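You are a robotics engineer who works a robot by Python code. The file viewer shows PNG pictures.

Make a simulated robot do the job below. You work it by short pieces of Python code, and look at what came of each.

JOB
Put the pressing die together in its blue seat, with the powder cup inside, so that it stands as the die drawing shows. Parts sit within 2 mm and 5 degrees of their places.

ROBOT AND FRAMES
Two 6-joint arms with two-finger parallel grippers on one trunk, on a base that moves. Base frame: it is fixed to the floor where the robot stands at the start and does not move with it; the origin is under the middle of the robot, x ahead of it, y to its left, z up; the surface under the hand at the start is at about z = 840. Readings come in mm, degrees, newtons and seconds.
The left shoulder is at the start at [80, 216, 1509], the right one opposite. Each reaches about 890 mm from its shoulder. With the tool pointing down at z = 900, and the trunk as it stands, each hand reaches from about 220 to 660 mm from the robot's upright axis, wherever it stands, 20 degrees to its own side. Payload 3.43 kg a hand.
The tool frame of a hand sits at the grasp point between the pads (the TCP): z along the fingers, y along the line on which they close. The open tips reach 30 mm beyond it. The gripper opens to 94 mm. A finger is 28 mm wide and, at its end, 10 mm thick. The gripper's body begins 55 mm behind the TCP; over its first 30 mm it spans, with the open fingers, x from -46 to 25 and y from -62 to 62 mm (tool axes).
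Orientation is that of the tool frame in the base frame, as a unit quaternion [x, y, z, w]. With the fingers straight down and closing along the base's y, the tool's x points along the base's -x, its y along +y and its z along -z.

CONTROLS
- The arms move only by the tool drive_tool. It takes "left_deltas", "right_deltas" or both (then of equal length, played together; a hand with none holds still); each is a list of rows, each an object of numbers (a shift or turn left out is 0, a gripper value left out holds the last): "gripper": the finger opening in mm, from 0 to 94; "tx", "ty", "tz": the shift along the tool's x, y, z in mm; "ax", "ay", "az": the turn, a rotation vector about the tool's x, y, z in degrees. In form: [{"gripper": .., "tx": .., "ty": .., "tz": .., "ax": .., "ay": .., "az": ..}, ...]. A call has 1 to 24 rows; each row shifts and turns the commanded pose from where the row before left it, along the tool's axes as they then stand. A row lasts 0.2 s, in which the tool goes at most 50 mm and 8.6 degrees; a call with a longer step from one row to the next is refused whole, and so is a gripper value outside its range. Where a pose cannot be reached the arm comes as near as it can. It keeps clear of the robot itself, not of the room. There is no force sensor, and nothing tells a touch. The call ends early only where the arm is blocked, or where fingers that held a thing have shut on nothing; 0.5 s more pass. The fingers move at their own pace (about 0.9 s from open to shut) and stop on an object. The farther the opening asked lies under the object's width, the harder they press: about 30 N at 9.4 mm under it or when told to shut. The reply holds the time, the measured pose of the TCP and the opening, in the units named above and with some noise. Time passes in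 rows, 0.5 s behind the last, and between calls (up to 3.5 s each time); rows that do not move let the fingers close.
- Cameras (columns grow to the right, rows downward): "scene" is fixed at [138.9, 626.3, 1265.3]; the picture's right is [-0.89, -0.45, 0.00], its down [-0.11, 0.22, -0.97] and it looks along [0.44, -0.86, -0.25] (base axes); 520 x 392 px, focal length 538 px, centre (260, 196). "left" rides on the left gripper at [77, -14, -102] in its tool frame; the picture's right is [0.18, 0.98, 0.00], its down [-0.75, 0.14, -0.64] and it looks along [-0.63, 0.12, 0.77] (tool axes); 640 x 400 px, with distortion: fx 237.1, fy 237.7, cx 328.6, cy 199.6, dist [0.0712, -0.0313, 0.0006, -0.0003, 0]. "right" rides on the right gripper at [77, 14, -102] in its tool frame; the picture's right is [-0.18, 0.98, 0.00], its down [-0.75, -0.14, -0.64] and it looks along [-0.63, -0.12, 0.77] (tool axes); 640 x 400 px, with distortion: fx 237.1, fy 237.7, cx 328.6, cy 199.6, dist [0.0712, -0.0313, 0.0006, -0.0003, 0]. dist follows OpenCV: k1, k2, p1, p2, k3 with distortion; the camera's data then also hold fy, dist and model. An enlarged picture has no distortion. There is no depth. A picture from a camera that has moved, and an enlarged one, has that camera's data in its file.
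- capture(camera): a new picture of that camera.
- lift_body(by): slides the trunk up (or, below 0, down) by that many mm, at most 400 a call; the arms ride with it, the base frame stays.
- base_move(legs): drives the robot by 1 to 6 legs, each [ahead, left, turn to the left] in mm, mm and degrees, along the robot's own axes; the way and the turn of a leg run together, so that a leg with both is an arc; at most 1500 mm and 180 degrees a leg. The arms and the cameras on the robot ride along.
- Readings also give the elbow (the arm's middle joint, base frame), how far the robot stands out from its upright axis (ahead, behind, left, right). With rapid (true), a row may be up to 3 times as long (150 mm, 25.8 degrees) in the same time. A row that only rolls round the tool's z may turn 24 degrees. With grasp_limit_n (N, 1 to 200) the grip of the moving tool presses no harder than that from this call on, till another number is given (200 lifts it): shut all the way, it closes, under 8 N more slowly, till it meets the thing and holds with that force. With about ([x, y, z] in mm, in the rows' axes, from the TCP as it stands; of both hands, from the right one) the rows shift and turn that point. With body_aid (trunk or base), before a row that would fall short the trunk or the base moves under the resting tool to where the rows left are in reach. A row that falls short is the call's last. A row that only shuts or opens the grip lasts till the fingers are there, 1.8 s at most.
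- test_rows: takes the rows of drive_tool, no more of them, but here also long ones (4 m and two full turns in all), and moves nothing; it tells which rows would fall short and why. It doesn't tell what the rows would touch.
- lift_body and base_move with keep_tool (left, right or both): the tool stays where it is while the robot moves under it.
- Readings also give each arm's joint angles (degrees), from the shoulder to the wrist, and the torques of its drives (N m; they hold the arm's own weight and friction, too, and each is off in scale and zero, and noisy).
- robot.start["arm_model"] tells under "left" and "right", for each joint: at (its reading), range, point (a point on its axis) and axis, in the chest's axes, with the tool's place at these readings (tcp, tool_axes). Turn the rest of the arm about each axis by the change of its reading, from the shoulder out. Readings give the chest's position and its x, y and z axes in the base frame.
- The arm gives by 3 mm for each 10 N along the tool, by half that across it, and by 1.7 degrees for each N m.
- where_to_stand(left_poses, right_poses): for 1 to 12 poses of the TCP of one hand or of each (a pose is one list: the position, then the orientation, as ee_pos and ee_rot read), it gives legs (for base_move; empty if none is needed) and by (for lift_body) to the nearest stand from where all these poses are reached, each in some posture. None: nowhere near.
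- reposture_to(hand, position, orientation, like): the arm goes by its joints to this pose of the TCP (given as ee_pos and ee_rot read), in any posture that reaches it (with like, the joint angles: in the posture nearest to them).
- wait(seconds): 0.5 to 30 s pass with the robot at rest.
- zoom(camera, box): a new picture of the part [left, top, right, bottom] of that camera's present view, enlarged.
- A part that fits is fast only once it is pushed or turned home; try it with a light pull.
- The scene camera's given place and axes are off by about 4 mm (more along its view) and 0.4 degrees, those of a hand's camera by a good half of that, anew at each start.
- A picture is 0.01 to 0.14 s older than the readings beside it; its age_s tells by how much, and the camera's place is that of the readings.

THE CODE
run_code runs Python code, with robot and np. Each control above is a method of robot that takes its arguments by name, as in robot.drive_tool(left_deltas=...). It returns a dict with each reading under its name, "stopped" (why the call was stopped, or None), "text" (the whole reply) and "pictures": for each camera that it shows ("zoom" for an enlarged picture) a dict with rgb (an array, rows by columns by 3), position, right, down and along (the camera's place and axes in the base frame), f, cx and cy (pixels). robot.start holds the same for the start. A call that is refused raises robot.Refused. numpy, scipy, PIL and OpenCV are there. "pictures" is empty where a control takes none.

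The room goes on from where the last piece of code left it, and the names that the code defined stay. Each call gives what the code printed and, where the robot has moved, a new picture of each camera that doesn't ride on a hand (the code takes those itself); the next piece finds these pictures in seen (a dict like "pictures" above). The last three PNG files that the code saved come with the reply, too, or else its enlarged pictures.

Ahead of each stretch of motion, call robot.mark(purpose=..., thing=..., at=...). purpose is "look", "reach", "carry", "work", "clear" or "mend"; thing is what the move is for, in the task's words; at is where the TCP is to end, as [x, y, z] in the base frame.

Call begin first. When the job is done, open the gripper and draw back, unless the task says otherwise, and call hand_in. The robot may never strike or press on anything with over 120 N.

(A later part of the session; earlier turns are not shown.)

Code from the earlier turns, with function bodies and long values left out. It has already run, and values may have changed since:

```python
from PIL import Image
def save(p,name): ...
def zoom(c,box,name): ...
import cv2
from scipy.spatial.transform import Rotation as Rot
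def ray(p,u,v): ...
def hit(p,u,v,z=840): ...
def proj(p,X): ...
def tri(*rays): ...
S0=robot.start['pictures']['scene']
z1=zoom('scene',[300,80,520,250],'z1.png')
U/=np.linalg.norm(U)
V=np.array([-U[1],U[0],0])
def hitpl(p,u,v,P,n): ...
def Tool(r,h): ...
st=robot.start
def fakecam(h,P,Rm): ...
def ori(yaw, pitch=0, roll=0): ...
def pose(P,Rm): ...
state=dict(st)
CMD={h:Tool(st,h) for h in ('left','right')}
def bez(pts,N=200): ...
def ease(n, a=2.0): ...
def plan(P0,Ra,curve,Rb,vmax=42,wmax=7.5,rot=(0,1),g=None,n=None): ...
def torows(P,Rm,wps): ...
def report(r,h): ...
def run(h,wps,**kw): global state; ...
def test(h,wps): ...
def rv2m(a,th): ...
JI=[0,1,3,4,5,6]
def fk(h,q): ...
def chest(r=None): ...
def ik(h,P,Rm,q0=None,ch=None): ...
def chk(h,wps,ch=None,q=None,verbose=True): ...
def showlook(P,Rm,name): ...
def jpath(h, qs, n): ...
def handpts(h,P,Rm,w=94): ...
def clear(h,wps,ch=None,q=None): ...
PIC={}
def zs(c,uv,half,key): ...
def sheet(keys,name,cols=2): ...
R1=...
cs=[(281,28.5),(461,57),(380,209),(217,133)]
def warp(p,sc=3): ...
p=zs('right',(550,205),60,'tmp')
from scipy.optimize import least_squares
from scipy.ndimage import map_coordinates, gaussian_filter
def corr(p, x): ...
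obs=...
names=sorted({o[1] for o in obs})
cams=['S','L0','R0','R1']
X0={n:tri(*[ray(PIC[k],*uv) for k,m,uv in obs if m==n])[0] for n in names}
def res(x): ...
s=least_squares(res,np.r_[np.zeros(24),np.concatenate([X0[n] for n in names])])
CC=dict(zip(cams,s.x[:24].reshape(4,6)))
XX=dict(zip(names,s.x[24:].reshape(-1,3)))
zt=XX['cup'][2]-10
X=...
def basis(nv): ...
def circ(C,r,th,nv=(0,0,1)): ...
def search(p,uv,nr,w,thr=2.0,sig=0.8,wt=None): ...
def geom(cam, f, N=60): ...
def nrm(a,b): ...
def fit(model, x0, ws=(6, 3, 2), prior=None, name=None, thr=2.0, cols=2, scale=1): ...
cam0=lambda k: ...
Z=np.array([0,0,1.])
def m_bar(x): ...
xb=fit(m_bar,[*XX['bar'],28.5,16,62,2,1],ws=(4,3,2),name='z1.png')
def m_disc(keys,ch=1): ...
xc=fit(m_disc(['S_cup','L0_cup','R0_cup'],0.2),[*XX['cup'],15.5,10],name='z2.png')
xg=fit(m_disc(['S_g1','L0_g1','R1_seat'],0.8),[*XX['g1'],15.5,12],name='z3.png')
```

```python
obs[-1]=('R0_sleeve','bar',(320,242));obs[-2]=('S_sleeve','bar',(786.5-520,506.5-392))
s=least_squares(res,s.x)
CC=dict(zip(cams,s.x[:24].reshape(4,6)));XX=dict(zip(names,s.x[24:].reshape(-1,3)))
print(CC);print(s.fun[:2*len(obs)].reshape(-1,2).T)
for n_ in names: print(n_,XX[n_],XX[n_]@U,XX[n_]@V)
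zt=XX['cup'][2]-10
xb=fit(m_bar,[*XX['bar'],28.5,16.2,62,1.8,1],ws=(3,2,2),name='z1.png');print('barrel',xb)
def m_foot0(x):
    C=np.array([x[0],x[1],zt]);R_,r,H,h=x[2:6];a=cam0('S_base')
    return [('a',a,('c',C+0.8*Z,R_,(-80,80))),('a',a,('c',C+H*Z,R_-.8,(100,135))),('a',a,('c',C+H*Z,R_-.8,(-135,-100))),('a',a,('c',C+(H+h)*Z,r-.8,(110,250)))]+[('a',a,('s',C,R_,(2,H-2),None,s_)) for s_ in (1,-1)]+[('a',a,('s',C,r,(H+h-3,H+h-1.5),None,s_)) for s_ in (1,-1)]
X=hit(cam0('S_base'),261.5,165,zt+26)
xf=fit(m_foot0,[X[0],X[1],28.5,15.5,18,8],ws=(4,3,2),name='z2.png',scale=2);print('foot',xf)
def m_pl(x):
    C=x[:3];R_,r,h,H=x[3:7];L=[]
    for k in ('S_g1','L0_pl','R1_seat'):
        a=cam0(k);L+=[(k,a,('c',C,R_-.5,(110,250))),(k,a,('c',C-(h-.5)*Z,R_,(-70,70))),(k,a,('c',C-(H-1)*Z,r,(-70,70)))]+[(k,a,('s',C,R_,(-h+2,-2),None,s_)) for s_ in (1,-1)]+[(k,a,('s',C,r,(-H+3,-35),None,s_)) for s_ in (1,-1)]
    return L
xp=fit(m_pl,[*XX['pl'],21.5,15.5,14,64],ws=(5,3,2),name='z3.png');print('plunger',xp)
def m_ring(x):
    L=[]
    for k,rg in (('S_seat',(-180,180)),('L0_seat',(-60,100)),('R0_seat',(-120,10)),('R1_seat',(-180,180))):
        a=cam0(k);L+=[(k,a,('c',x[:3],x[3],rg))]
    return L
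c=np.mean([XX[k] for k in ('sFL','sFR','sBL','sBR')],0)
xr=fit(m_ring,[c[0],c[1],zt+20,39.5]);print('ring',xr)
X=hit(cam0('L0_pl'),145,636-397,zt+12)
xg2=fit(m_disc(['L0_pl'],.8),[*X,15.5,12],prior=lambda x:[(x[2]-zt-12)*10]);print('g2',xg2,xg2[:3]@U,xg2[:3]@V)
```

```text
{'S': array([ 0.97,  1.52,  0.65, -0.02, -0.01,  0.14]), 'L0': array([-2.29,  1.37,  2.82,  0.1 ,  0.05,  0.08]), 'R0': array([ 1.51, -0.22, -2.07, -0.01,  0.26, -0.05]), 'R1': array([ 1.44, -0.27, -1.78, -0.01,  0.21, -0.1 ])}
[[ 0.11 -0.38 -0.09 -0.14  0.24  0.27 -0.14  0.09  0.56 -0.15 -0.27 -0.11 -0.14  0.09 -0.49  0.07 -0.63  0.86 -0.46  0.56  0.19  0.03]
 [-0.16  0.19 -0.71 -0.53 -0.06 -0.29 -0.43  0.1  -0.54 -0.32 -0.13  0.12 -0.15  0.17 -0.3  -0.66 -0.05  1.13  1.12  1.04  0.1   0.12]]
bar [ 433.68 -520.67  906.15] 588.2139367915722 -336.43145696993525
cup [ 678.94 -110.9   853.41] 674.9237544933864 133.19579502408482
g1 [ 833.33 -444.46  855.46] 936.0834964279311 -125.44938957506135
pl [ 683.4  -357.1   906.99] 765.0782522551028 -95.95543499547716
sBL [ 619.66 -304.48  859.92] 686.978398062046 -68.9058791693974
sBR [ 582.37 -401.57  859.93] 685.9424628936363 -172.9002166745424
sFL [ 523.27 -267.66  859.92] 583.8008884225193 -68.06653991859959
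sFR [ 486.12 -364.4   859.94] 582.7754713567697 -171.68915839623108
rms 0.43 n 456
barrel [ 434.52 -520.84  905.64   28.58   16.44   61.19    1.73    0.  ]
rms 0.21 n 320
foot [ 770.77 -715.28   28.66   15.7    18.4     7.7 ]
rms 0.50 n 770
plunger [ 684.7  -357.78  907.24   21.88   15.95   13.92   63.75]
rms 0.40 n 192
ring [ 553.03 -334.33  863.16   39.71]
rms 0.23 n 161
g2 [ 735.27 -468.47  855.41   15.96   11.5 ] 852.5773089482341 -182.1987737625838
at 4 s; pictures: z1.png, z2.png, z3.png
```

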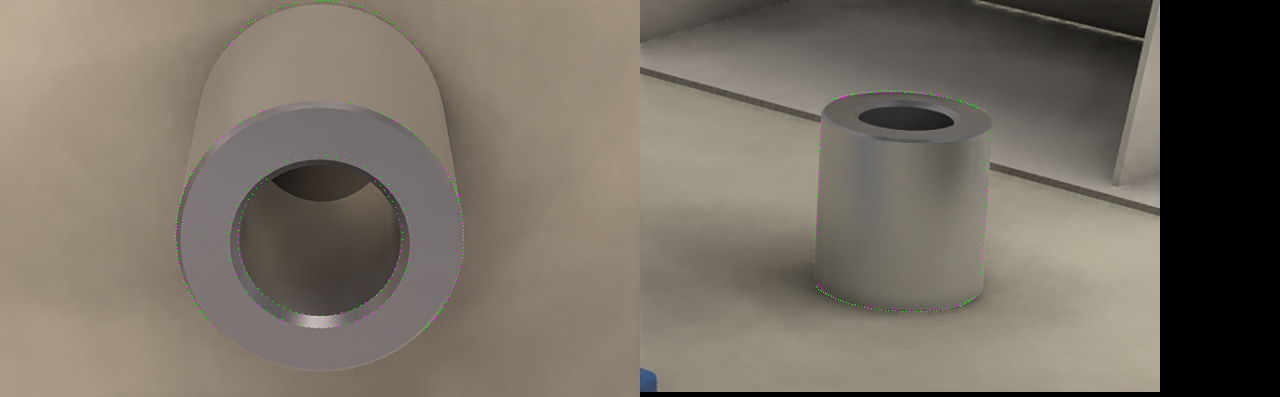

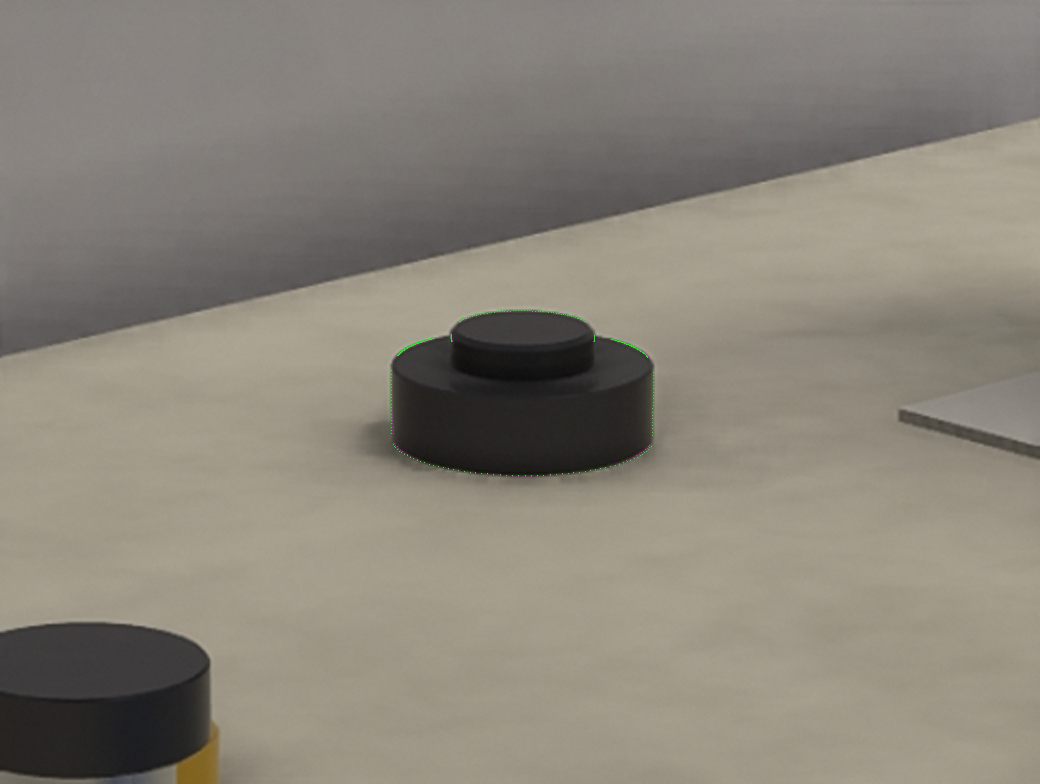

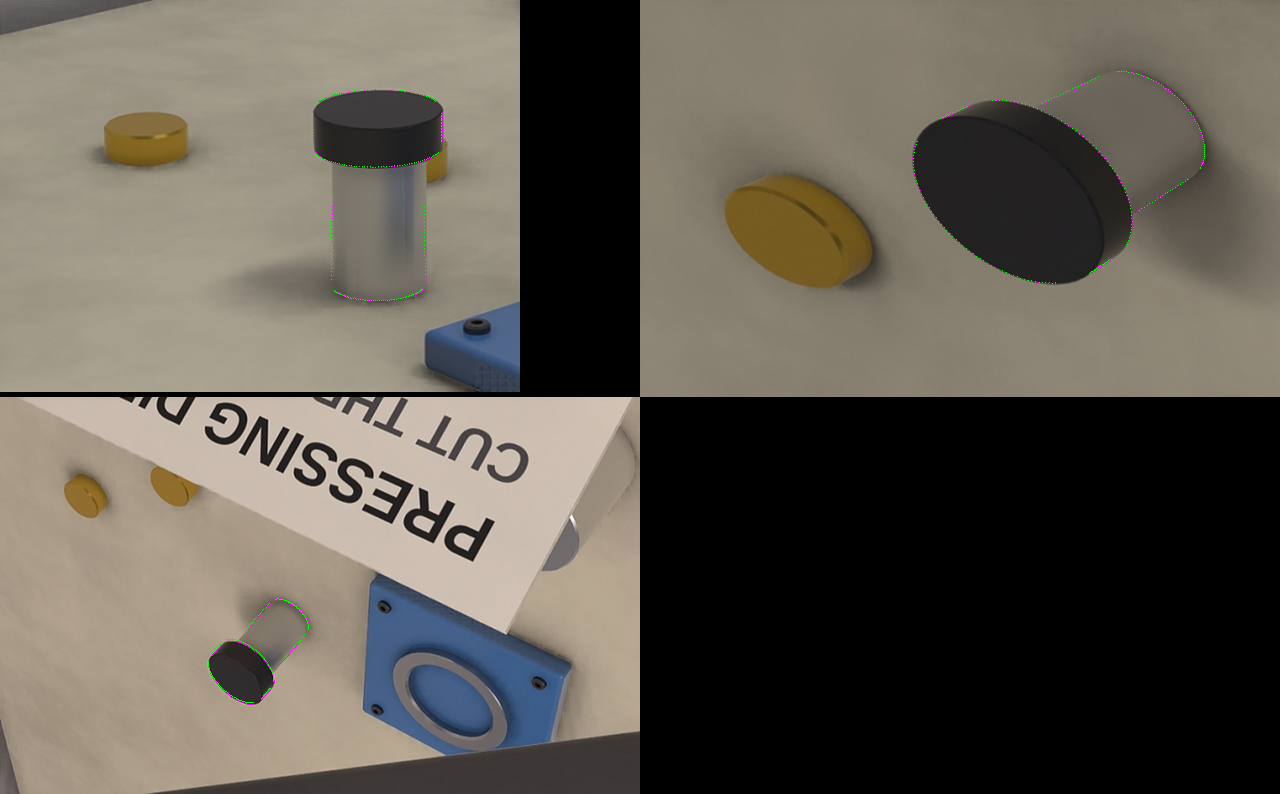

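```python
W_=lambda u,v,z:u*U+v*V+z*Z
print(proj(R1,np.array([W_(460,-680,150),W_(460,-620,150),W_(600,-680,150),W_(460,-680,400)])))
p=zs('right',(510,20),50,'tmp');save(p,'z1.png')
p=zs('scene',(400,315),120,'tmp2')
im=cv2.resize(p['rgb'],None,fx=2,fy=2,interpolation=cv2.INTER_CUBIC)
for z in (0,100,200,300):
    uv=proj(p,np.array([W_(u,-680,z) for u in np.linspace(460,1080,20)]))*2
    for u,v in uv: cv2.circle(im,(int(u),int(v)),2,(255,0,0),-1)
Image.fromarray(im).save('z2.png')
for u in (1000,1080,1160,1250):
    r=robot.where_to_stand(right_poses=[pose(W_(u,-150,880),ori(-20))]);print(u,r['text'])
print(robot.where_to_stand(right_poses=[pose([771,-715,882],ori(-30)),pose([833,-444,875],ori(0))])['text'])
```

```text
[[550.7  -17.96]
 [540.41   5.75]
 [500.86 -20.39]
 [541.02  -4.98]]
1000 legs: [[225.0, -150.0, 0.0], [0.0, 0.0, 30.0]]
by: -200.0
1080 legs: [[225.0, -150.0, 0.0], [0.0, 0.0, 30.0]]
by: -300.0
1160 legs: None
by: None
1250 legs: None
by: None
legs: [[150.0, -375.0, 0.0], [0.0, 0.0, 30.0]]
by: -200.0
at 4 s; pictures: scene, z1.png, z2.png
```

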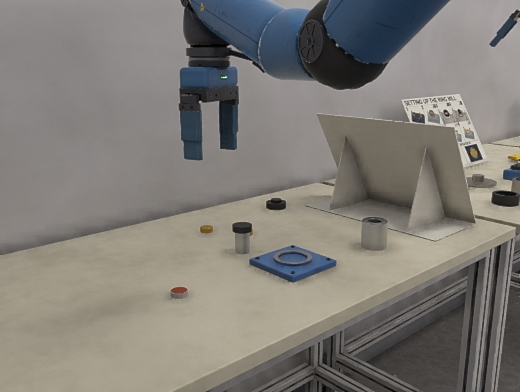

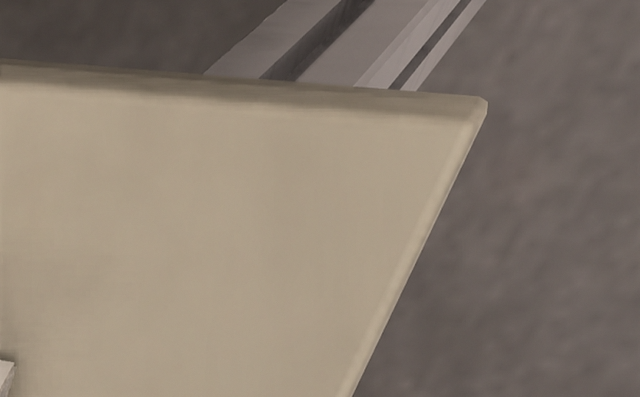

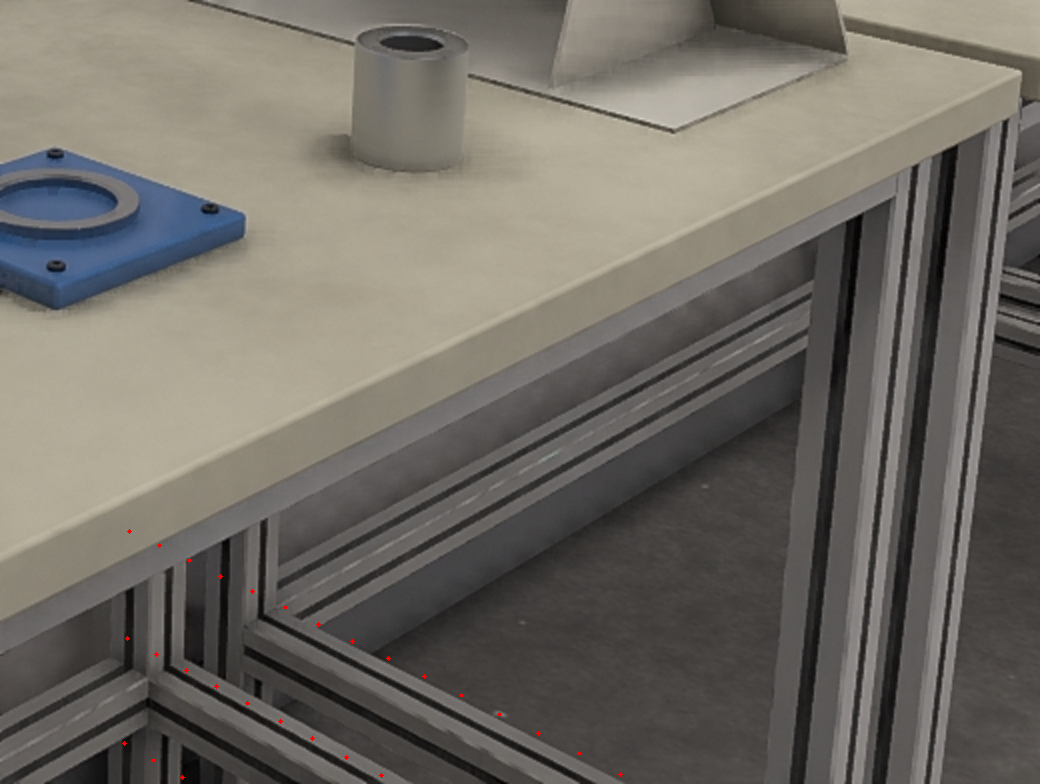

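```python
MV=np.array([187,-213,0.]);LIFT=-90
C0=chest()[0];I3=np.eye(3)
chL=(C0+MV+[0,0,LIFT],I3);chH=(C0+MV,I3)
qr=np.array(st['right_joint angles']);qL=np.array(st['left_joint angles'])
Sc=np.array(S0['position'])
def sight(pts,T=np.array([553,-334,900.])):
    arm=np.concatenate([np.linspace(pts[1],pts[2],20),np.linspace(pts[2],pts[4],20)]);d=(T-Sc)/np.linalg.norm(T-Sc)
    return np.linalg.norm(np.cross(arm-Sc,d),axis=1).min()
bd=np.array([[248,-825,845],[636,-970,845],[686,-805,1108],[297,-659,1108]],float)
gd=np.array([bd[0]*(1-a)*(1-b)+bd[1]*a*(1-b)+bd[2]*a*b+bd[3]*(1-a)*b for a in np.linspace(0,1,41) for b in np.linspace(0,1,31)])
for nme,h,P,yaw,ch in [('foot','right',[771,-715,882],-30,chL),('footpre','right',[771,-715,950],-30,chL),('seat','right',[553,-334,925],0,chL),('g1','right',[833,-444,875],0,chL),('seat g1','right',[553,-334,940],0,chL),
  ('g2','right',[735,-468,875],0,chH),('bar','right',[434,-521,895],-30,chH),('barup','right',[434,-521,990],-30,chH),('seatbar','right',[553,-334,990],0,chH),('pl','right',[684,-357,1020],0,chH),('seatpl','right',[553,-334,1020],0,chH),
  ('park','left',[679,-111,950],-15,chL),('park','left',[720,-100,985],-15,chL),('park','left',[750,-100,1000],-15,chL),('cup','left',[679,-111,875],-15,chH),('cupseat','left',[553,-334,935],-15,chH)]:
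    q,e,m,pts=ik(h,P,ori(yaw),qr if h=='right' else qL,ch)
    arm=np.concatenate([np.linspace(pts[1],pts[2],10),np.linspace(pts[2],pts[4],10)])
    print(nme,P,q[JI].round(0),'e%.1f m%.0f'%(e,m),'elb',pts[2].round(0),'sight %.0f board %.0f'%(sight(pts),np.linalg.norm(arm[:,None]-gd,axis=2).min()))
Ppre=np.array([771,-715,950.])-MV-[0,0,LIFT]
qe=ik('right',Ppre,ori(-30),qr)[0];qs=ik('right',*CMD['right'])[0];print(qs,qe)
qa=qs*0.55+qe*0.45;qa[0]=55;qa[1]=50;qa[3]=72;qa[5]=-108
qb=qs*0.15+qe*0.85;qb[0]=32;qb[1]=44;qb[3]=70;qb[5]=-105
wR=jpath('right',[qs,qa,qb,qe],19);wR[-1]=(Ppre,ori(-30),None)
clear('right',wR)
```

```text
foot [771, -715, 882] [ 30.  43.  38.  -0. -80.   0.] e0.0 m35 elb [ 504. -564. 1176.] sight 321 board 121
footpre [771, -715, 950] [ 30.  40.  56.  -0. -95.   0.] e0.0 m20 elb [ 493. -557. 1163.] sight 339 board 130
seat [553, -334, 925] [ -18.   -7.  118.    0. -110.   18.] e0.0 m5 elb [ 258. -432. 1054.] sight 210 board 231
g1 [833, -444, 875] [  1.  39.  43.  -0. -82.  -1.] e0.0 m33 elb [ 523. -436. 1160.] sight 263 board 291
seat g1 [553, -334, 940] [ -18.   -7.  120.    0. -113.   18.] e0.0 m2 elb [ 262. -431. 1054.] sight 221 board 231
g2 [735, -468, 875] [  5.  22.  56.  -0. -77.  -5.] e0.0 m38 elb [ 434. -443. 1185.] sight 252 board 262
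bar [434, -521, 895] [ 29. -25. 110.  -0. -85.   1.] e0.0 m30 elb [ 160. -370. 1165.] sight 294 board 178
barup [434, -521, 990] [  29.  -26.  128.   -0. -102.    1.] e0.0 m13 elb [ 155. -367. 1167.] sight 368 board 198
seatbar [553, -334, 990] [ -18.   -8.  114.    0. -106.   18.] e0.0 m9 elb [ 253. -434. 1144.] sight 274 board 232
pl [684, -357, 1020] [ -10.   12.   96.    0. -108.   10.] e0.0 m7 elb [ 375. -410. 1161.] sight 289 board 266
seatpl [553, -334, 1020] [ -18.   -7.  118.    0. -111.   18.] e0.0 m4 elb [ 259. -432. 1144.] sight 296 board 233
park [679, -111, 950] [ -15.   13.   98.   -0. -111.    0.] e0.0 m4 elb [ 381.  -29. 1074.] sight 62 board 630
park [720, -100, 985] [ -13.   20.   94.   -0. -115.   -2.] e0.0 m0 elb [ 423.  -33. 1091.] sight 72 board 639
park [750, -100, 1000] [ -12.   25.   89.   -0. -114.   -3.] e0.0 m1 elb [ 452.  -37. 1107.] sight 96 board 641
cup [679, -111, 875] [-15.  13.  68.  -0. -81.   0.] e0.0 m34 elb [ 381.  -29. 1164.] sight 132 board 630
cupseat [553, -334, 935] [-50.  14.  78.   0. -92.  35.] e0.0 m23 elb [ 346.  -91. 1165.] sight 177 board 396
[  90.69   51.53    0.     68.5    39.12 -109.09 -153.47] [ 29.57  39.62   0.    55.65  -0.01 -95.26   0.43]
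min rows 14.33170199354035
[ 205. -833. 1274.] [  90.   51.   69.   39. -109. -151.] e0.0 m6 hand 221 arm 323 elb [  82. -523. 1312.] low 1216
[ 235. -827. 1271.] [  86.   51.   69.   37. -109. -145.] e0.0 m6 hand 198 arm 310 elb [  99. -522. 1311.] low 1213
[ 278. -816. 1266.] [  82.   51.   69.   35. -109. -136.] e0.0 m6 hand 169 arm 293 elb [ 123. -518. 1309.] low 1209
[ 316. -803. 1261.] [  78.   51.   70.   32. -109. -127.] e0.0 m6 hand 145 arm 279 elb [ 145. -513. 1308.] low 1206
[ 355. -786. 1255.] [  73.   50.   70.   30. -108. -118.] e0.0 m7 hand 120 arm 267 elb [ 168. -506. 1306.] low 1201
[ 391. -767. 1248.] [  69.   50.   70.   28. -108. -109.] e0.0 m7 hand 102 arm 258 elb [ 189. -497. 1303.] low 1197
[ 426. -745. 1240.] [  64.   49.   70.   25. -108.  -99.] e0.0 m7 hand 86 arm 253 elb [ 209. -486. 1301.] low 1192
[ 460. -721. 1230.] [  60.   49.   70.   23. -107.  -89.] e0.0 m8 hand 81 arm 251 elb [ 229. -473. 1297.] low 1186
[ 488. -697. 1220.] [  56.   48.   70.   20. -107.  -79.] e0.0 m8 hand 88 arm 253 elb [ 246. -460. 1294.] low 1179
[ 514. -671. 1208.] [  52.   47.   69.   18. -106.  -70.] e0.0 m9 hand 75 arm 259 elb [ 260. -446. 1291.] low 1170
[ 537. -645. 1195.] [  48.   47.   69.   15. -105.  -60.] e0.0 m10 hand 74 arm 266 elb [ 274. -431. 1287.] low 1160
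[ 556. -620. 1180.] [  44.   46.   68.   13. -105.  -51.] e0.0 m10 hand 86 arm 275 elb [ 285. -416. 1283.] low 1148
[ 572. -595. 1164.] [  41.   45.   67.   11. -104.  -41.] e0.0 m11 hand 105 arm 283 elb [ 293. -401. 1278.] low 1130
[ 583. -572. 1146.] [  38.   44.   66.    8. -103.  -33.] e0.0 m12 hand 126 arm 288 elb [ 300. -388. 1274.] low 1112
[ 591. -550. 1126.] [  35.   43.   64.    6. -101.  -24.] e0.0 m14 hand 142 arm 291 elb [ 305. -374. 1269.] low 1091
[ 595. -530. 1102.] [  33.   42.   62.    4. -100.  -15.] e0.0 m15 hand 159 arm 292 elb [ 308. -362. 1264.] low 1068
[ 593. -514. 1074.] [ 31.  41.  59.   2. -98.  -7.] e0.0 m17 hand 175 arm 290 elb [ 308. -352. 1259.] low 1041
[ 587. -504. 1049.] [ 30.  40.  57.   0. -96.  -1.] e0.0 m19 hand 179 arm 286 elb [ 307. -346. 1254.] low 1019
[ 584. -502. 1040.] [ 30.  40.  56.  -0. -95.   0.] e0.0 m20 hand 180 arm 283 elb [ 306. -344. 1253.] low 1010
at 4 s; pictures: none, as the robot has not moved
```

```python
def run2(wl,wr,**kw):
    global state
    r=robot.drive_tool(left_deltas=torows(*CMD['left'],wl),right_deltas=torows(*CMD['right'],wr),**kw)
    CMD['left']=(wl[-1][0].copy(),wl[-1][1].copy());CMD['right']=(wr[-1][0].copy(),wr[-1][1].copy());state=r;report(r,'left');report(r,'right');return r
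PL=np.array([750,-100,990.])-MV-[0,0,LIFT]
wL=plan(*CMD['left'],bez([CMD['left'][0],PL]),ori(-15),n=19)
t=robot.test_rows(left_deltas=torows(*CMD['left'],wL),right_deltas=torows(*CMD['right'],wR));print(t['text'])
ST={'L0':st,'R0':st,'R1':state}
def cap(h,key,name=None):
    p=robot.capture(camera=h)['pictures'][h];PIC[key]=p;ST[key]=state
    if name: save(p,name)
    return p
if 'every row' in t['text']:
    robot.mark(purpose='reach',thing='foot',at=[771,-715,882])
    run2(wL,wR)
    cap('right','R2','right.png');cap('left','L2','left.png')
```

```text
every row is in reach
t 8.4 stopped None left [ 561.3  112.4 1080.9] cmd [ 563.  113. 1080.] rot err [-0.1   0.13  0.07] w 94.0
  joints [-12.0, 24.9, 0.0, 88.3, 0.1, -113.3, -3.0] torq [-0.81, 15.49, 0.56, 7.09, -0.05, 0.01, 0.18] elbow [262.9, 179.8, 1193.6] chest [0.4, -0.7, 1508.2]
t 8.4 stopped None right [ 585.4 -501.7 1037.6] cmd [ 584. -502. 1040.] rot err [-0.19  0.17  0.2 ] w 94.0
  joints [29.5, 40.2, 0.0, 54.4, -0.2, -94.7, 0.3] torq [0.35, 21.16, 0.68, 6.93, 0.06, -0.08, -0.06] elbow [307.9, -345.2, 1256.4] chest [0.4, -0.7, 1508.2]
at 8 s; pictures: scene, right.png, left.png
```

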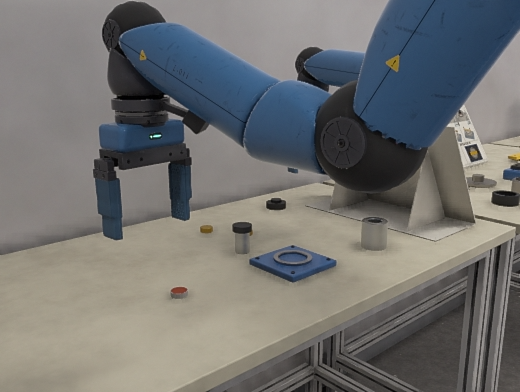

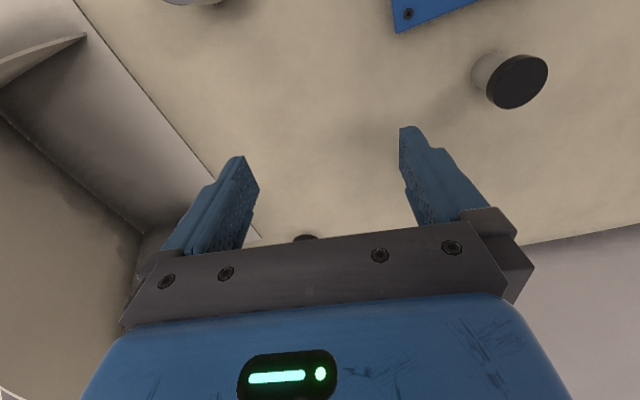

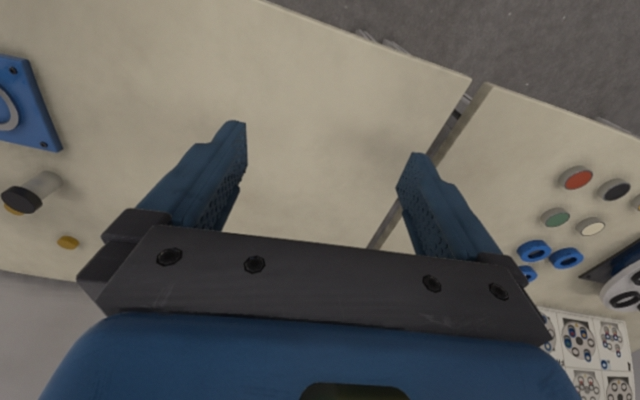

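```python
zs('right',(510,78),60,'R2_pl');zs('right',(415,25),50,'R2_seat');zs('left',(45,110),70,'L2_seat');zs('left',(45,215),60,'L2_pl')
def camrel(key):
    h='left' if key[0]=='L' else 'right';P,Rm=Tool(ST[key],h);p=PIC[key]
    C,Rc=chest(ST[key]);pf,rf,_,_=fk(h,np.array(ST[key][h+'_joint angles']))
    print(key,Rm.T@(p['position']-P),'fk-ee',Rc@pf+C-P)
for k in ('L0','L2','R0','R1','R2'): camrel(k)
p=zs('left',(385,45),60,'tmp');save(p,'z1.png')
def body(r):
    global state
    C_a,R_a=chest(state);C_b,R_b=chest(r)
    for h in CMD: CMD[h]=(C_b+R_b@R_a.T@(CMD[h][0]-C_a),Rot.from_matrix(R_b@R_a.T@CMD[h][1]).as_matrix())
    state=r;report(r,'left');report(r,'right');print(r['robot x, y, heading'],r['chest axes'])
r=robot.base_move(legs=[[187,-213,0]]);body(r)
cap('right','R3','right.png');cap('left','L3','left.png');
```

```text
L0 [  78.9  -13.5 -101.7] fk-ee [-1.17 -0.3   0.52]
L2 [  77.83  -13.69 -101.94] fk-ee [ 0.2  -0.04  0.38]
R0 [  76.69   13.9  -102.65] fk-ee [ 0.45 -0.86 -0.55]
R1 [  76.77   14.36 -101.44] fk-ee [-0.26  0.24 -0.06]
R2 [  76.56   13.95 -103.09] fk-ee [ 0.25 -1.3   1.37]
t 11.1 stopped None left [ 744.8  -96.8 1082. ] cmd [ 746.13  -96.2  1080.9 ] rot err [-0.03  0.2   0.06] w 94.0
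  joints [-12.0, 24.8, 0.0, 88.3, 0.0, -113.3, -3.0] torq [-0.62, 15.67, 0.72, 7.64, 0.11, 0.06, 0.13] elbow [447.3, -34.5, 1195.0] chest [183.0, -209.5, 1508.5]
t 11.1 stopped None right [ 769.6 -711.8 1040.4] cmd [ 767.31 -711.24 1041.66] rot err [-0.12  0.24  0.33] w 94.0
  joints [29.5, 40.2, 0.0, 54.5, -0.2, -94.8, 0.2] torq [0.19, 20.65, 0.81, 7.24, -0.08, 0.04, 0.0] elbow [491.3, -552.0, 1255.8] chest [183.0, -209.5, 1508.5]
[185.0, -207.4, -0.2] [[1.0, 0.0002, 0.001], [-0.0002, 1.0, -0.0011], [-0.001, 0.0011, 1.0]]
at 11 s; pictures: scene, z1.png, right.png, left.png
```

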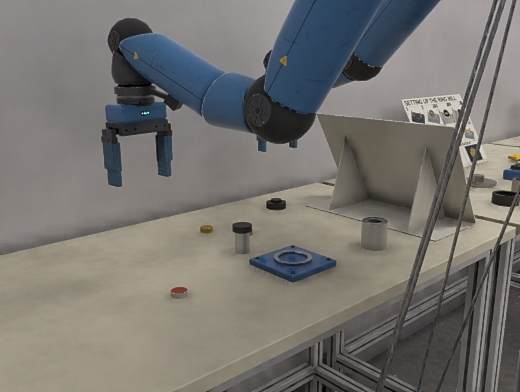

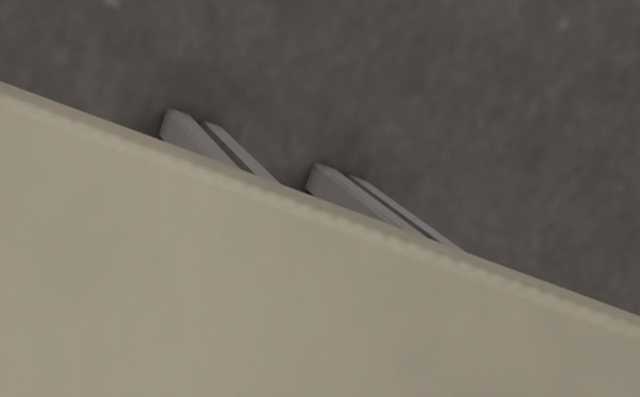

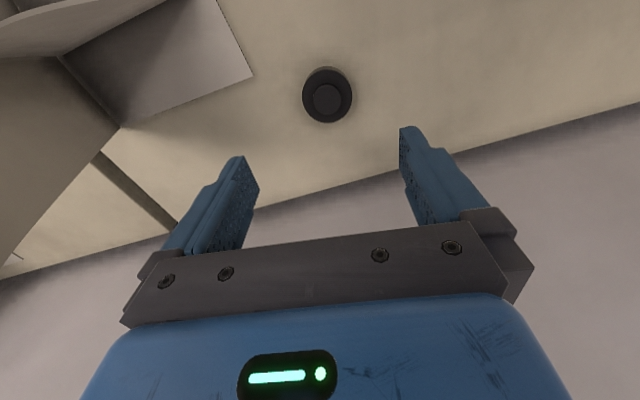

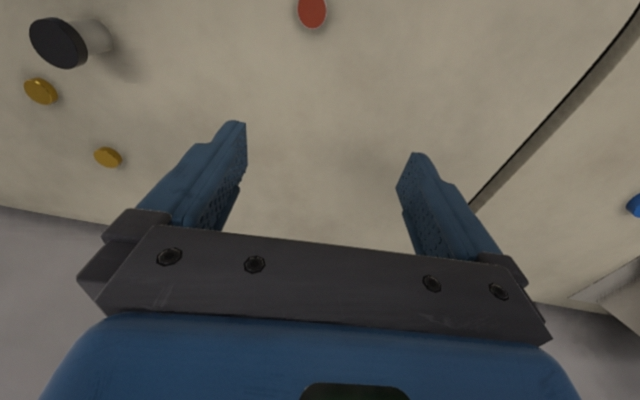

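```python
zs('right',(327,95),54,'R3_foot');zs('left',(312,30),54,'L3_cup');zs('left',(70,60),75,'L3_pl');zs('left',(107,157),54,'L3_g1')
zs('scene',(140,158),48,'S_lf')
zs('right',(232,185),56,'R_f1');zs('right',(425,158),56,'R_f2');zs('left',(222,150),56,'L_f1');zs('left',(425,180),56,'L_f2')
for k in ('L3','R3'): camrel(k)
Image.fromarray(cv2.resize(PIC['S_lf']['rgb'],None,fx=2,fy=2,interpolation=cv2.INTER_CUBIC)).save('z1.png')
br=lambda im,g=0.6:(255*(np.asarray(im)/255.)**g).astype(np.uint8)
sheet([br(PIC[k]['rgb']) for k in ['R_f1','R_f2','L_f1','L_f2']],'z2.png')
CC['R']=(CC['R0']+CC['R1'])/2;CC['L']=CC['L0']
cam=lambda k:corr(PIC[k],CC[k[0]])
def foot_feats(k,a,C,R_=28.6,r=15.7,H=18,h=8,ch=1,nv=Z):
    return [(k,a,('c',C+ch*nv,R_,(-70,70),nv)),(k,a,('c',C+(H-ch)*nv,R_,(90,270),nv)),(k,a,('c',C+(H+h)*nv,r-ch,(-60,60),nv))]
def m(x): return foot_feats('a',cam('R3_foot'),np.array([x[0],x[1],zt]),x[2],x[3],x[4])
X=hit(cam('R3'),327,98,zt+18)
x=fit(m,[X[0],X[1],28.6,15.7,18],ws=(8,4,2),name='z3.png',scale=2);print(X,x)
```

```text
L3 [  77.72  -14.49 -100.93] fk-ee [-0.83  0.43 -0.68]
R3 [  76.6    13.87 -101.79] fk-ee [-0.62 -0.45  0.79]
rms 0.30 n 175
[ 774.54 -717.02  861.41] [ 775.1  -717.3    28.6    17.29   18.64]
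at 11 s; pictures: z1.png, z2.png, z3.png
```

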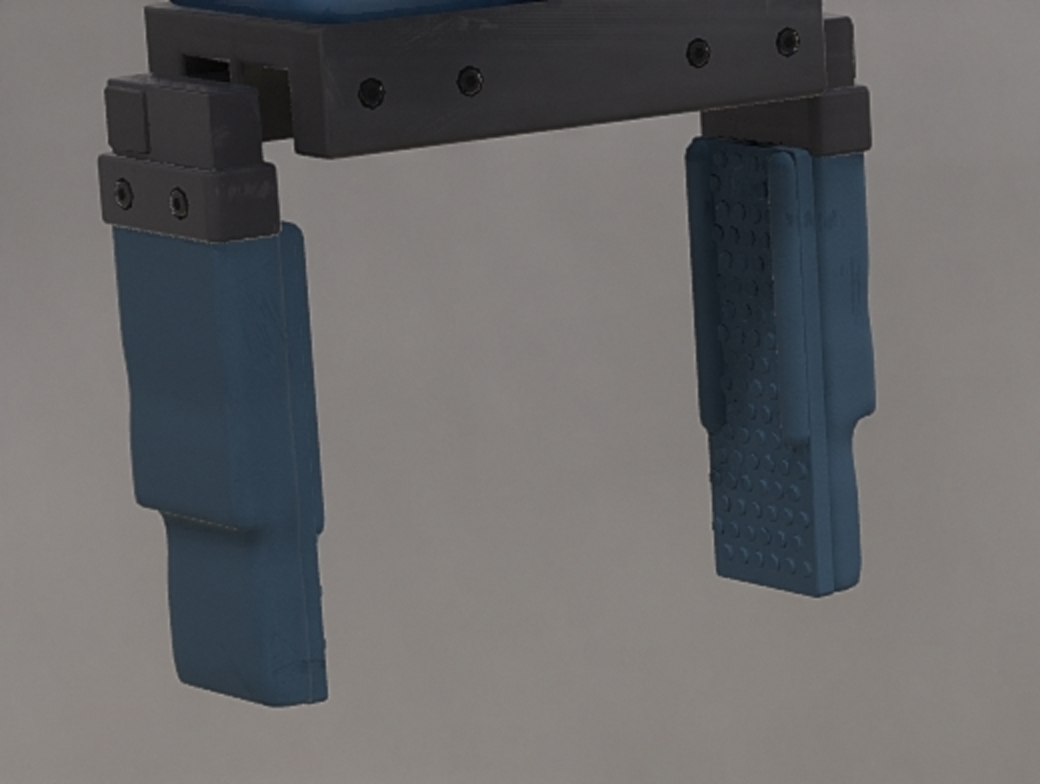

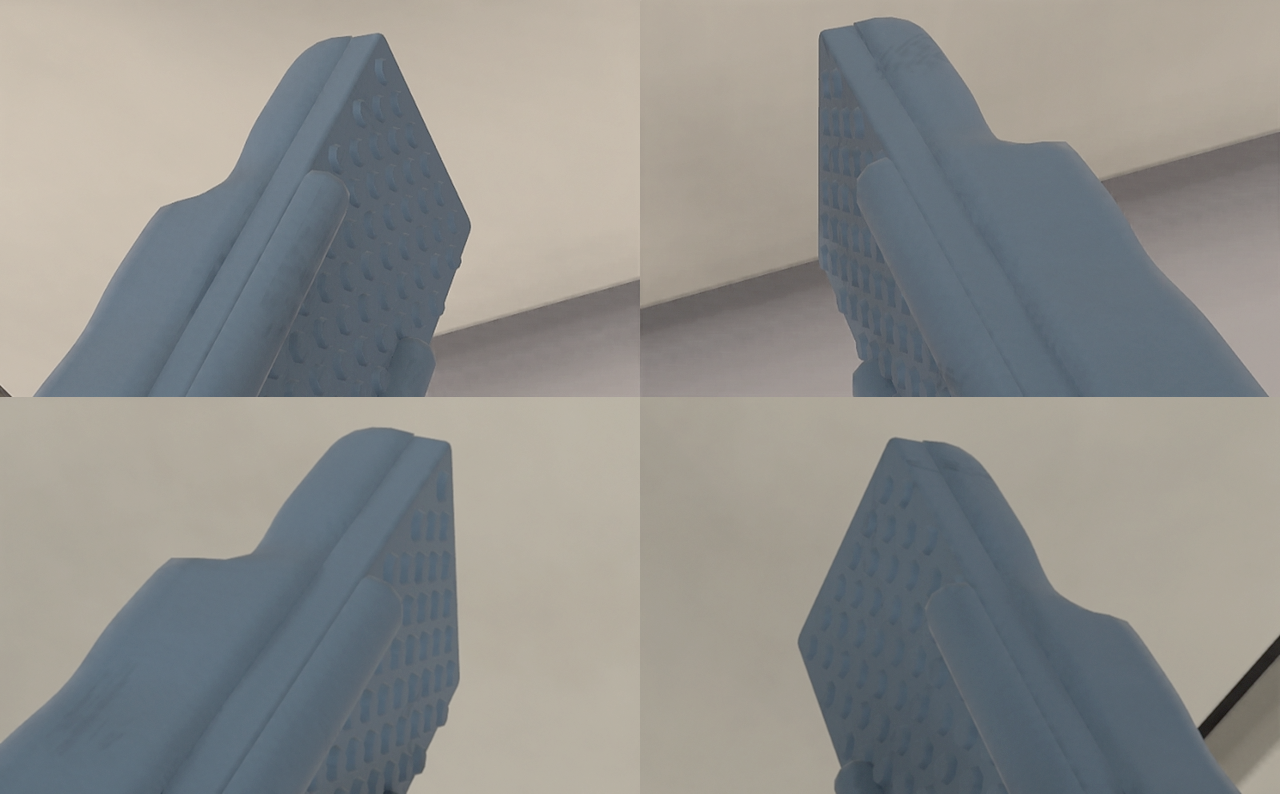

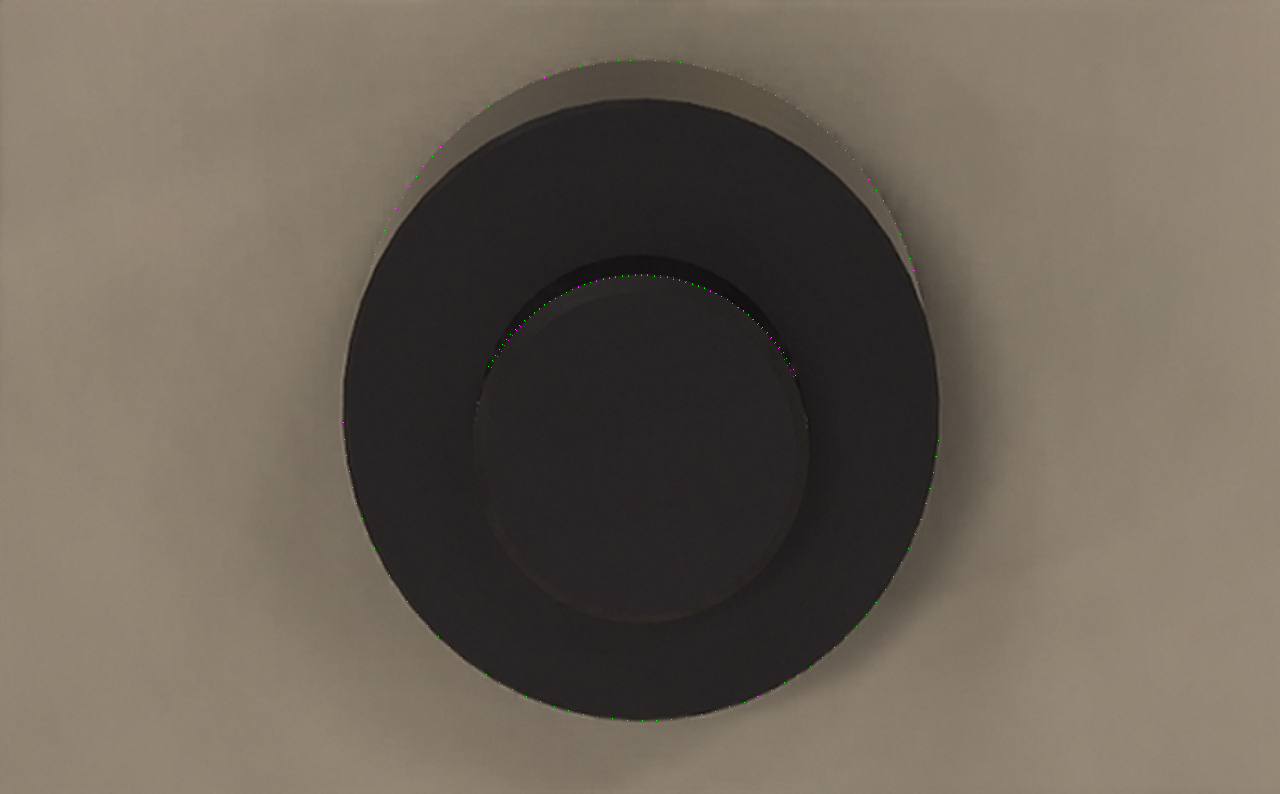

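```python
r=robot.lift_body(by=-90);body(r)
cap('right','R4');cap('left','L4','left.png');camrel('R4');camrel('L4')
def at(h,X,half,key):
    p=robot.capture(camera=h)['pictures'][h];ST[key]=state
    return zs(h,proj(corr(p,CC[h[0].upper()]),X)[0],half,key)
at('right',[775,-717,857],62,'R4_foot')
# nominal mount
NOM={}
for h,ks in (('left',['L0','L2','L3','L4']),('right',['R0','R1','R2','R3','R4'])):
    ts=[];rs_=[]
    for k in ks:
        P,Rm=Tool(ST[k],h);p=PIC[k];ts.append(Rm.T@(p['position']-P));rs_.append(Rm.T@np.stack([p['right'],p['down'],p['along']],1))
    NOM[h]=(np.mean(ts,0),Rot.from_matrix(rs_).mean().as_matrix());print(h,NOM[h][0],(NOM[h][1]*100).ravel())
def intool(p,h):
    d=dict(p);t,A=NOM[h];d.update(position=t,right=A[:,0],down=A[:,1],along=A[:,2]);return d
FC={'right':[('R_f1',(383,33)),('R_f1',(472,226)),('R_f2',(179,32)),('R_f2',(179,268))],'left':[('L_f1',(451,44)),('L_f1',(460,289)),('L_f2',(249,39)),('L_f2',(157,246))]}
for h in FC:
    print(h,[hit(intool(PIC[k],h),*uv,30) for k,uv in FC[h]])
    print(h,'corr',[hit(corr(intool(PIC[k],h),CC[h[0].upper()]),*uv,30) for k,uv in FC[h]])
def foot_feats(k,a,C,R_=28.6,r=15.7,H=18,h=8,ch=1,cb=1.5,nv=Z):
    return [(k,a,('c',C+ch*nv,R_,(-60,60),nv)),(k,a,('c',C+(H-ch)*nv,R_,(-180,180),nv)),(k,a,('c',C+(H+h-cb)*nv,r,(-60,60),nv))]
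for k in ('R3_foot','R4_foot'):
    x=fit(lambda x:foot_feats('a',cam(k),x[:3],28.6,x[3],x[4],x[5]),[775,-717.3,zt,15.7,18,8],ws=(12,6,3,2),name='z3.png',scale=2);print(k,x,x[2]+x[4])
```

```text
t 12.7 stopped None left [746.4 -96.8 991.1] cmd [748.65 -96.7  990.75] rot err [0.01 0.11 0.06] w 94.0
  joints [-11.9, 24.8, 0.0, 88.5, 0.1, -113.4, -3.0] torq [-0.37, 15.44, 0.64, 7.17, 0.02, 0.03, 0.15] elbow [446.9, -33.8, 1105.8] chest [186.1, -210.5, 1419.0]
t 12.7 stopped None right [ 770.1 -713.1  949.9] cmd [ 769.7  -711.7   950.69] rot err [-0.17  0.27  0.34] w 94.0
  joints [29.5, 40.1, 0.0, 54.6, -0.2, -94.9, 0.2] torq [-0.07, 21.58, 0.6, 5.93, 0.0, 0.05, 0.01] elbow [492.9, -554.1, 1168.4] chest [186.1, -210.5, 1419.0]
[185.2, -207.6, -0.2] [[1.0, 0.0001, -0.0004], [-0.0001, 1.0, 0.0002], [0.0004, -0.0002, 1.0]]
R4 [  77.12   13.18 -100.95] fk-ee [ 0.58  0.79 -0.14]
L4 [  77.    -13.99 -101.04] fk-ee [0.24 0.44 1.15]
left [  77.86  -13.92 -101.4 ] [ 18.32 -75.42 -63.06  98.31  13.99  11.82  -0.09 -64.16  76.71]
right [  76.75   13.85 -101.98] [-18.47 -75.4  -63.04  98.28 -14.2  -11.81  -0.05 -64.14  76.72]
right [array([ 13.05, -51.57,  30.  ]), array([-14.24, -51.73,  30.  ]), array([13.07, 43.34, 30.  ]), array([-15.8 ,  43.37,  30.  ])]
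right corr [array([ 13.28, -49.91,  30.  ]), array([-14.27, -49.99,  30.  ]), array([13.53, 45.91, 30.  ]), array([-15.65,  46.06,  30.  ])]
left [array([ 16.76, -49.57,  30.  ]), array([-12.19, -49.51,  30.  ]), array([16.71, 49.35, 30.  ]), array([-11.88,  49.65,  30.  ])]
left corr [array([ 14.49, -50.78,  30.  ]), array([-14.1 , -50.73,  30.  ]), array([14.34, 47.11, 30.  ]), array([-13.93,  47.36,  30.  ])]
rms 0.20 n 179
R3_foot [ 774.99 -717.2   844.25   15.76   18.13    7.34] 862.3809882964576
rms 0.24 n 144
R4_foot [ 772.83 -716.83  859.08   16.76    2.04   14.8 ] 861.1197153285493
at 13 s; pictures: scene, left.png, z3.png
```

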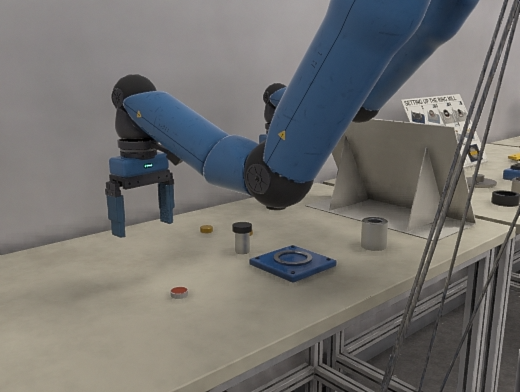

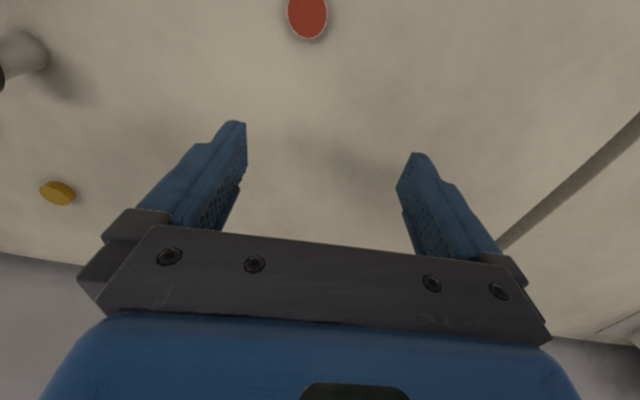

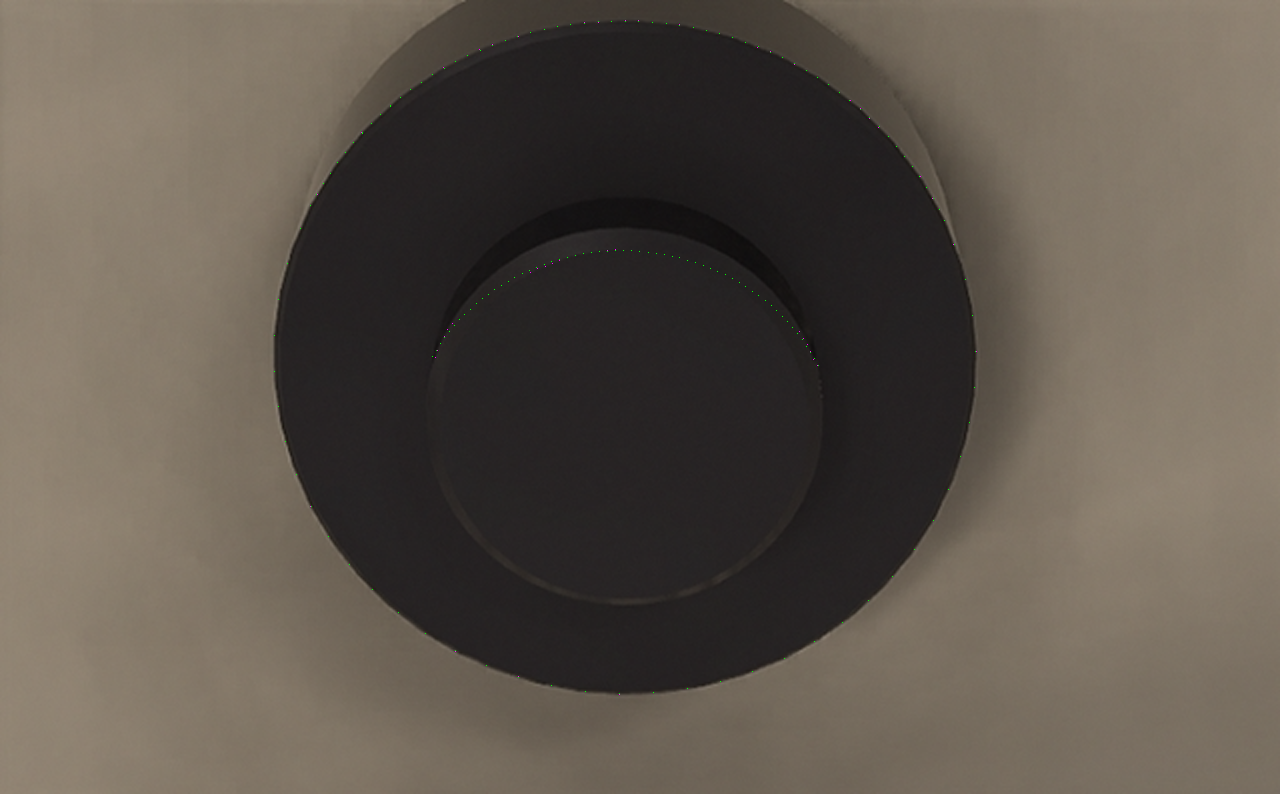

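```python
NOM['right']=(np.array([77.0,13.9,-101.8]),NOM['right'][1]);NOM['left']=(np.array([77.3,-13.9,-101.7]),NOM['left'][1])
GC={'right':np.array([-0.6,-2.0,30]),'left':np.array([0.2,-1.75,30])}
def toolcam(p,h):
    A=np.stack([p['right'],p['down'],p['along']],1);Rm=Rot.from_matrix(A@NOM[h][1].T).as_matrix()
    return p['position']-Rm@NOM[h][0],Rm
def now(h): return toolcam(robot.capture(camera=h)['pictures'][h],h)
def tips(h):
    P,Rm=now(h);return P+Rm@GC[h]
def sync(h):
    P,Rm=now(h);print('sync',h,P-CMD[h][0],Rot.from_matrix(Rm@CMD[h][1].T).as_rotvec(degrees=True));CMD[h]=(P,Rm)
def path(h,pts,Rb=None,**kw):
    P,Ra=CMD[h];return plan(P,Ra,bez([P]+[np.array(q,float) for q in pts]),Ra if Rb is None else Rb,**kw)
sync('right')
Rf=ori(-30);F=np.array([772.5,-716.8,843.1])
Pg=F+8.5*Z-Rf@GC['right'];print(Pg)
w=path('right',[Pg+40*Z,Pg],Rf,vmax=22,g=(94,76))
robot.mark(purpose='reach',thing='foot',at=[float(a) for a in Pg])
run('right',w)
print('now',now('right')[0],'tips',tips('right'))
cap('right','R5','right.png');at('right',F+12*Z,85,'R5_foot')
def foot_feats(k,a,C,R_=28.6,r=15.7,H=18,h=8,ch=1,cb=2,nv=Z):
    return [(k,a,('c',C+ch*nv,R_,(-50,50),nv)),(k,a,('c',C+(H-ch)*nv,R_,(-55,55),nv)),(k,a,('c',C+(H-ch)*nv,R_,(135,225),nv)),(k,a,('c',C+(H+h-cb)*nv,r,(-60,60),nv)),(k,a,('c',C+H*nv,r,(-50,50),nv))]
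x=fit(lambda x:foot_feats('a',cam('R5_foot'),x[:3]),F,ws=(10,6,3,2),name='z3.png',scale=2,thr=1);print(x,x-tips('right'))
```

```text
sync right [-0.05 -2.02 -1.6 ] [-0.14  0.22  0.24]
[ 772.98 -714.77  881.6 ]
t 14.5 stopped None right [ 773.6 -712.8  881.6] cmd [ 772.98 -714.77  881.6 ] rot err [ 0.22 -0.06  0.45] w 77.0
  joints [29.5, 44.2, 0.0, 34.6, 0.2, -78.9, 0.2] torq [-0.27, 21.77, 0.65, 6.25, 0.09, 0.01, -0.06] elbow [507.0, -564.3, 1183.1] chest [186.1, -210.3, 1419.0]
now [ 774.27 -713.89  882.13] tips [ 773.81 -715.88  852.13]
rms 0.38 n 300
[ 774.68 -717.31  842.36] [ 0.87 -1.43 -9.77]
at 14 s; pictures: scene, right.png, z3.png
```

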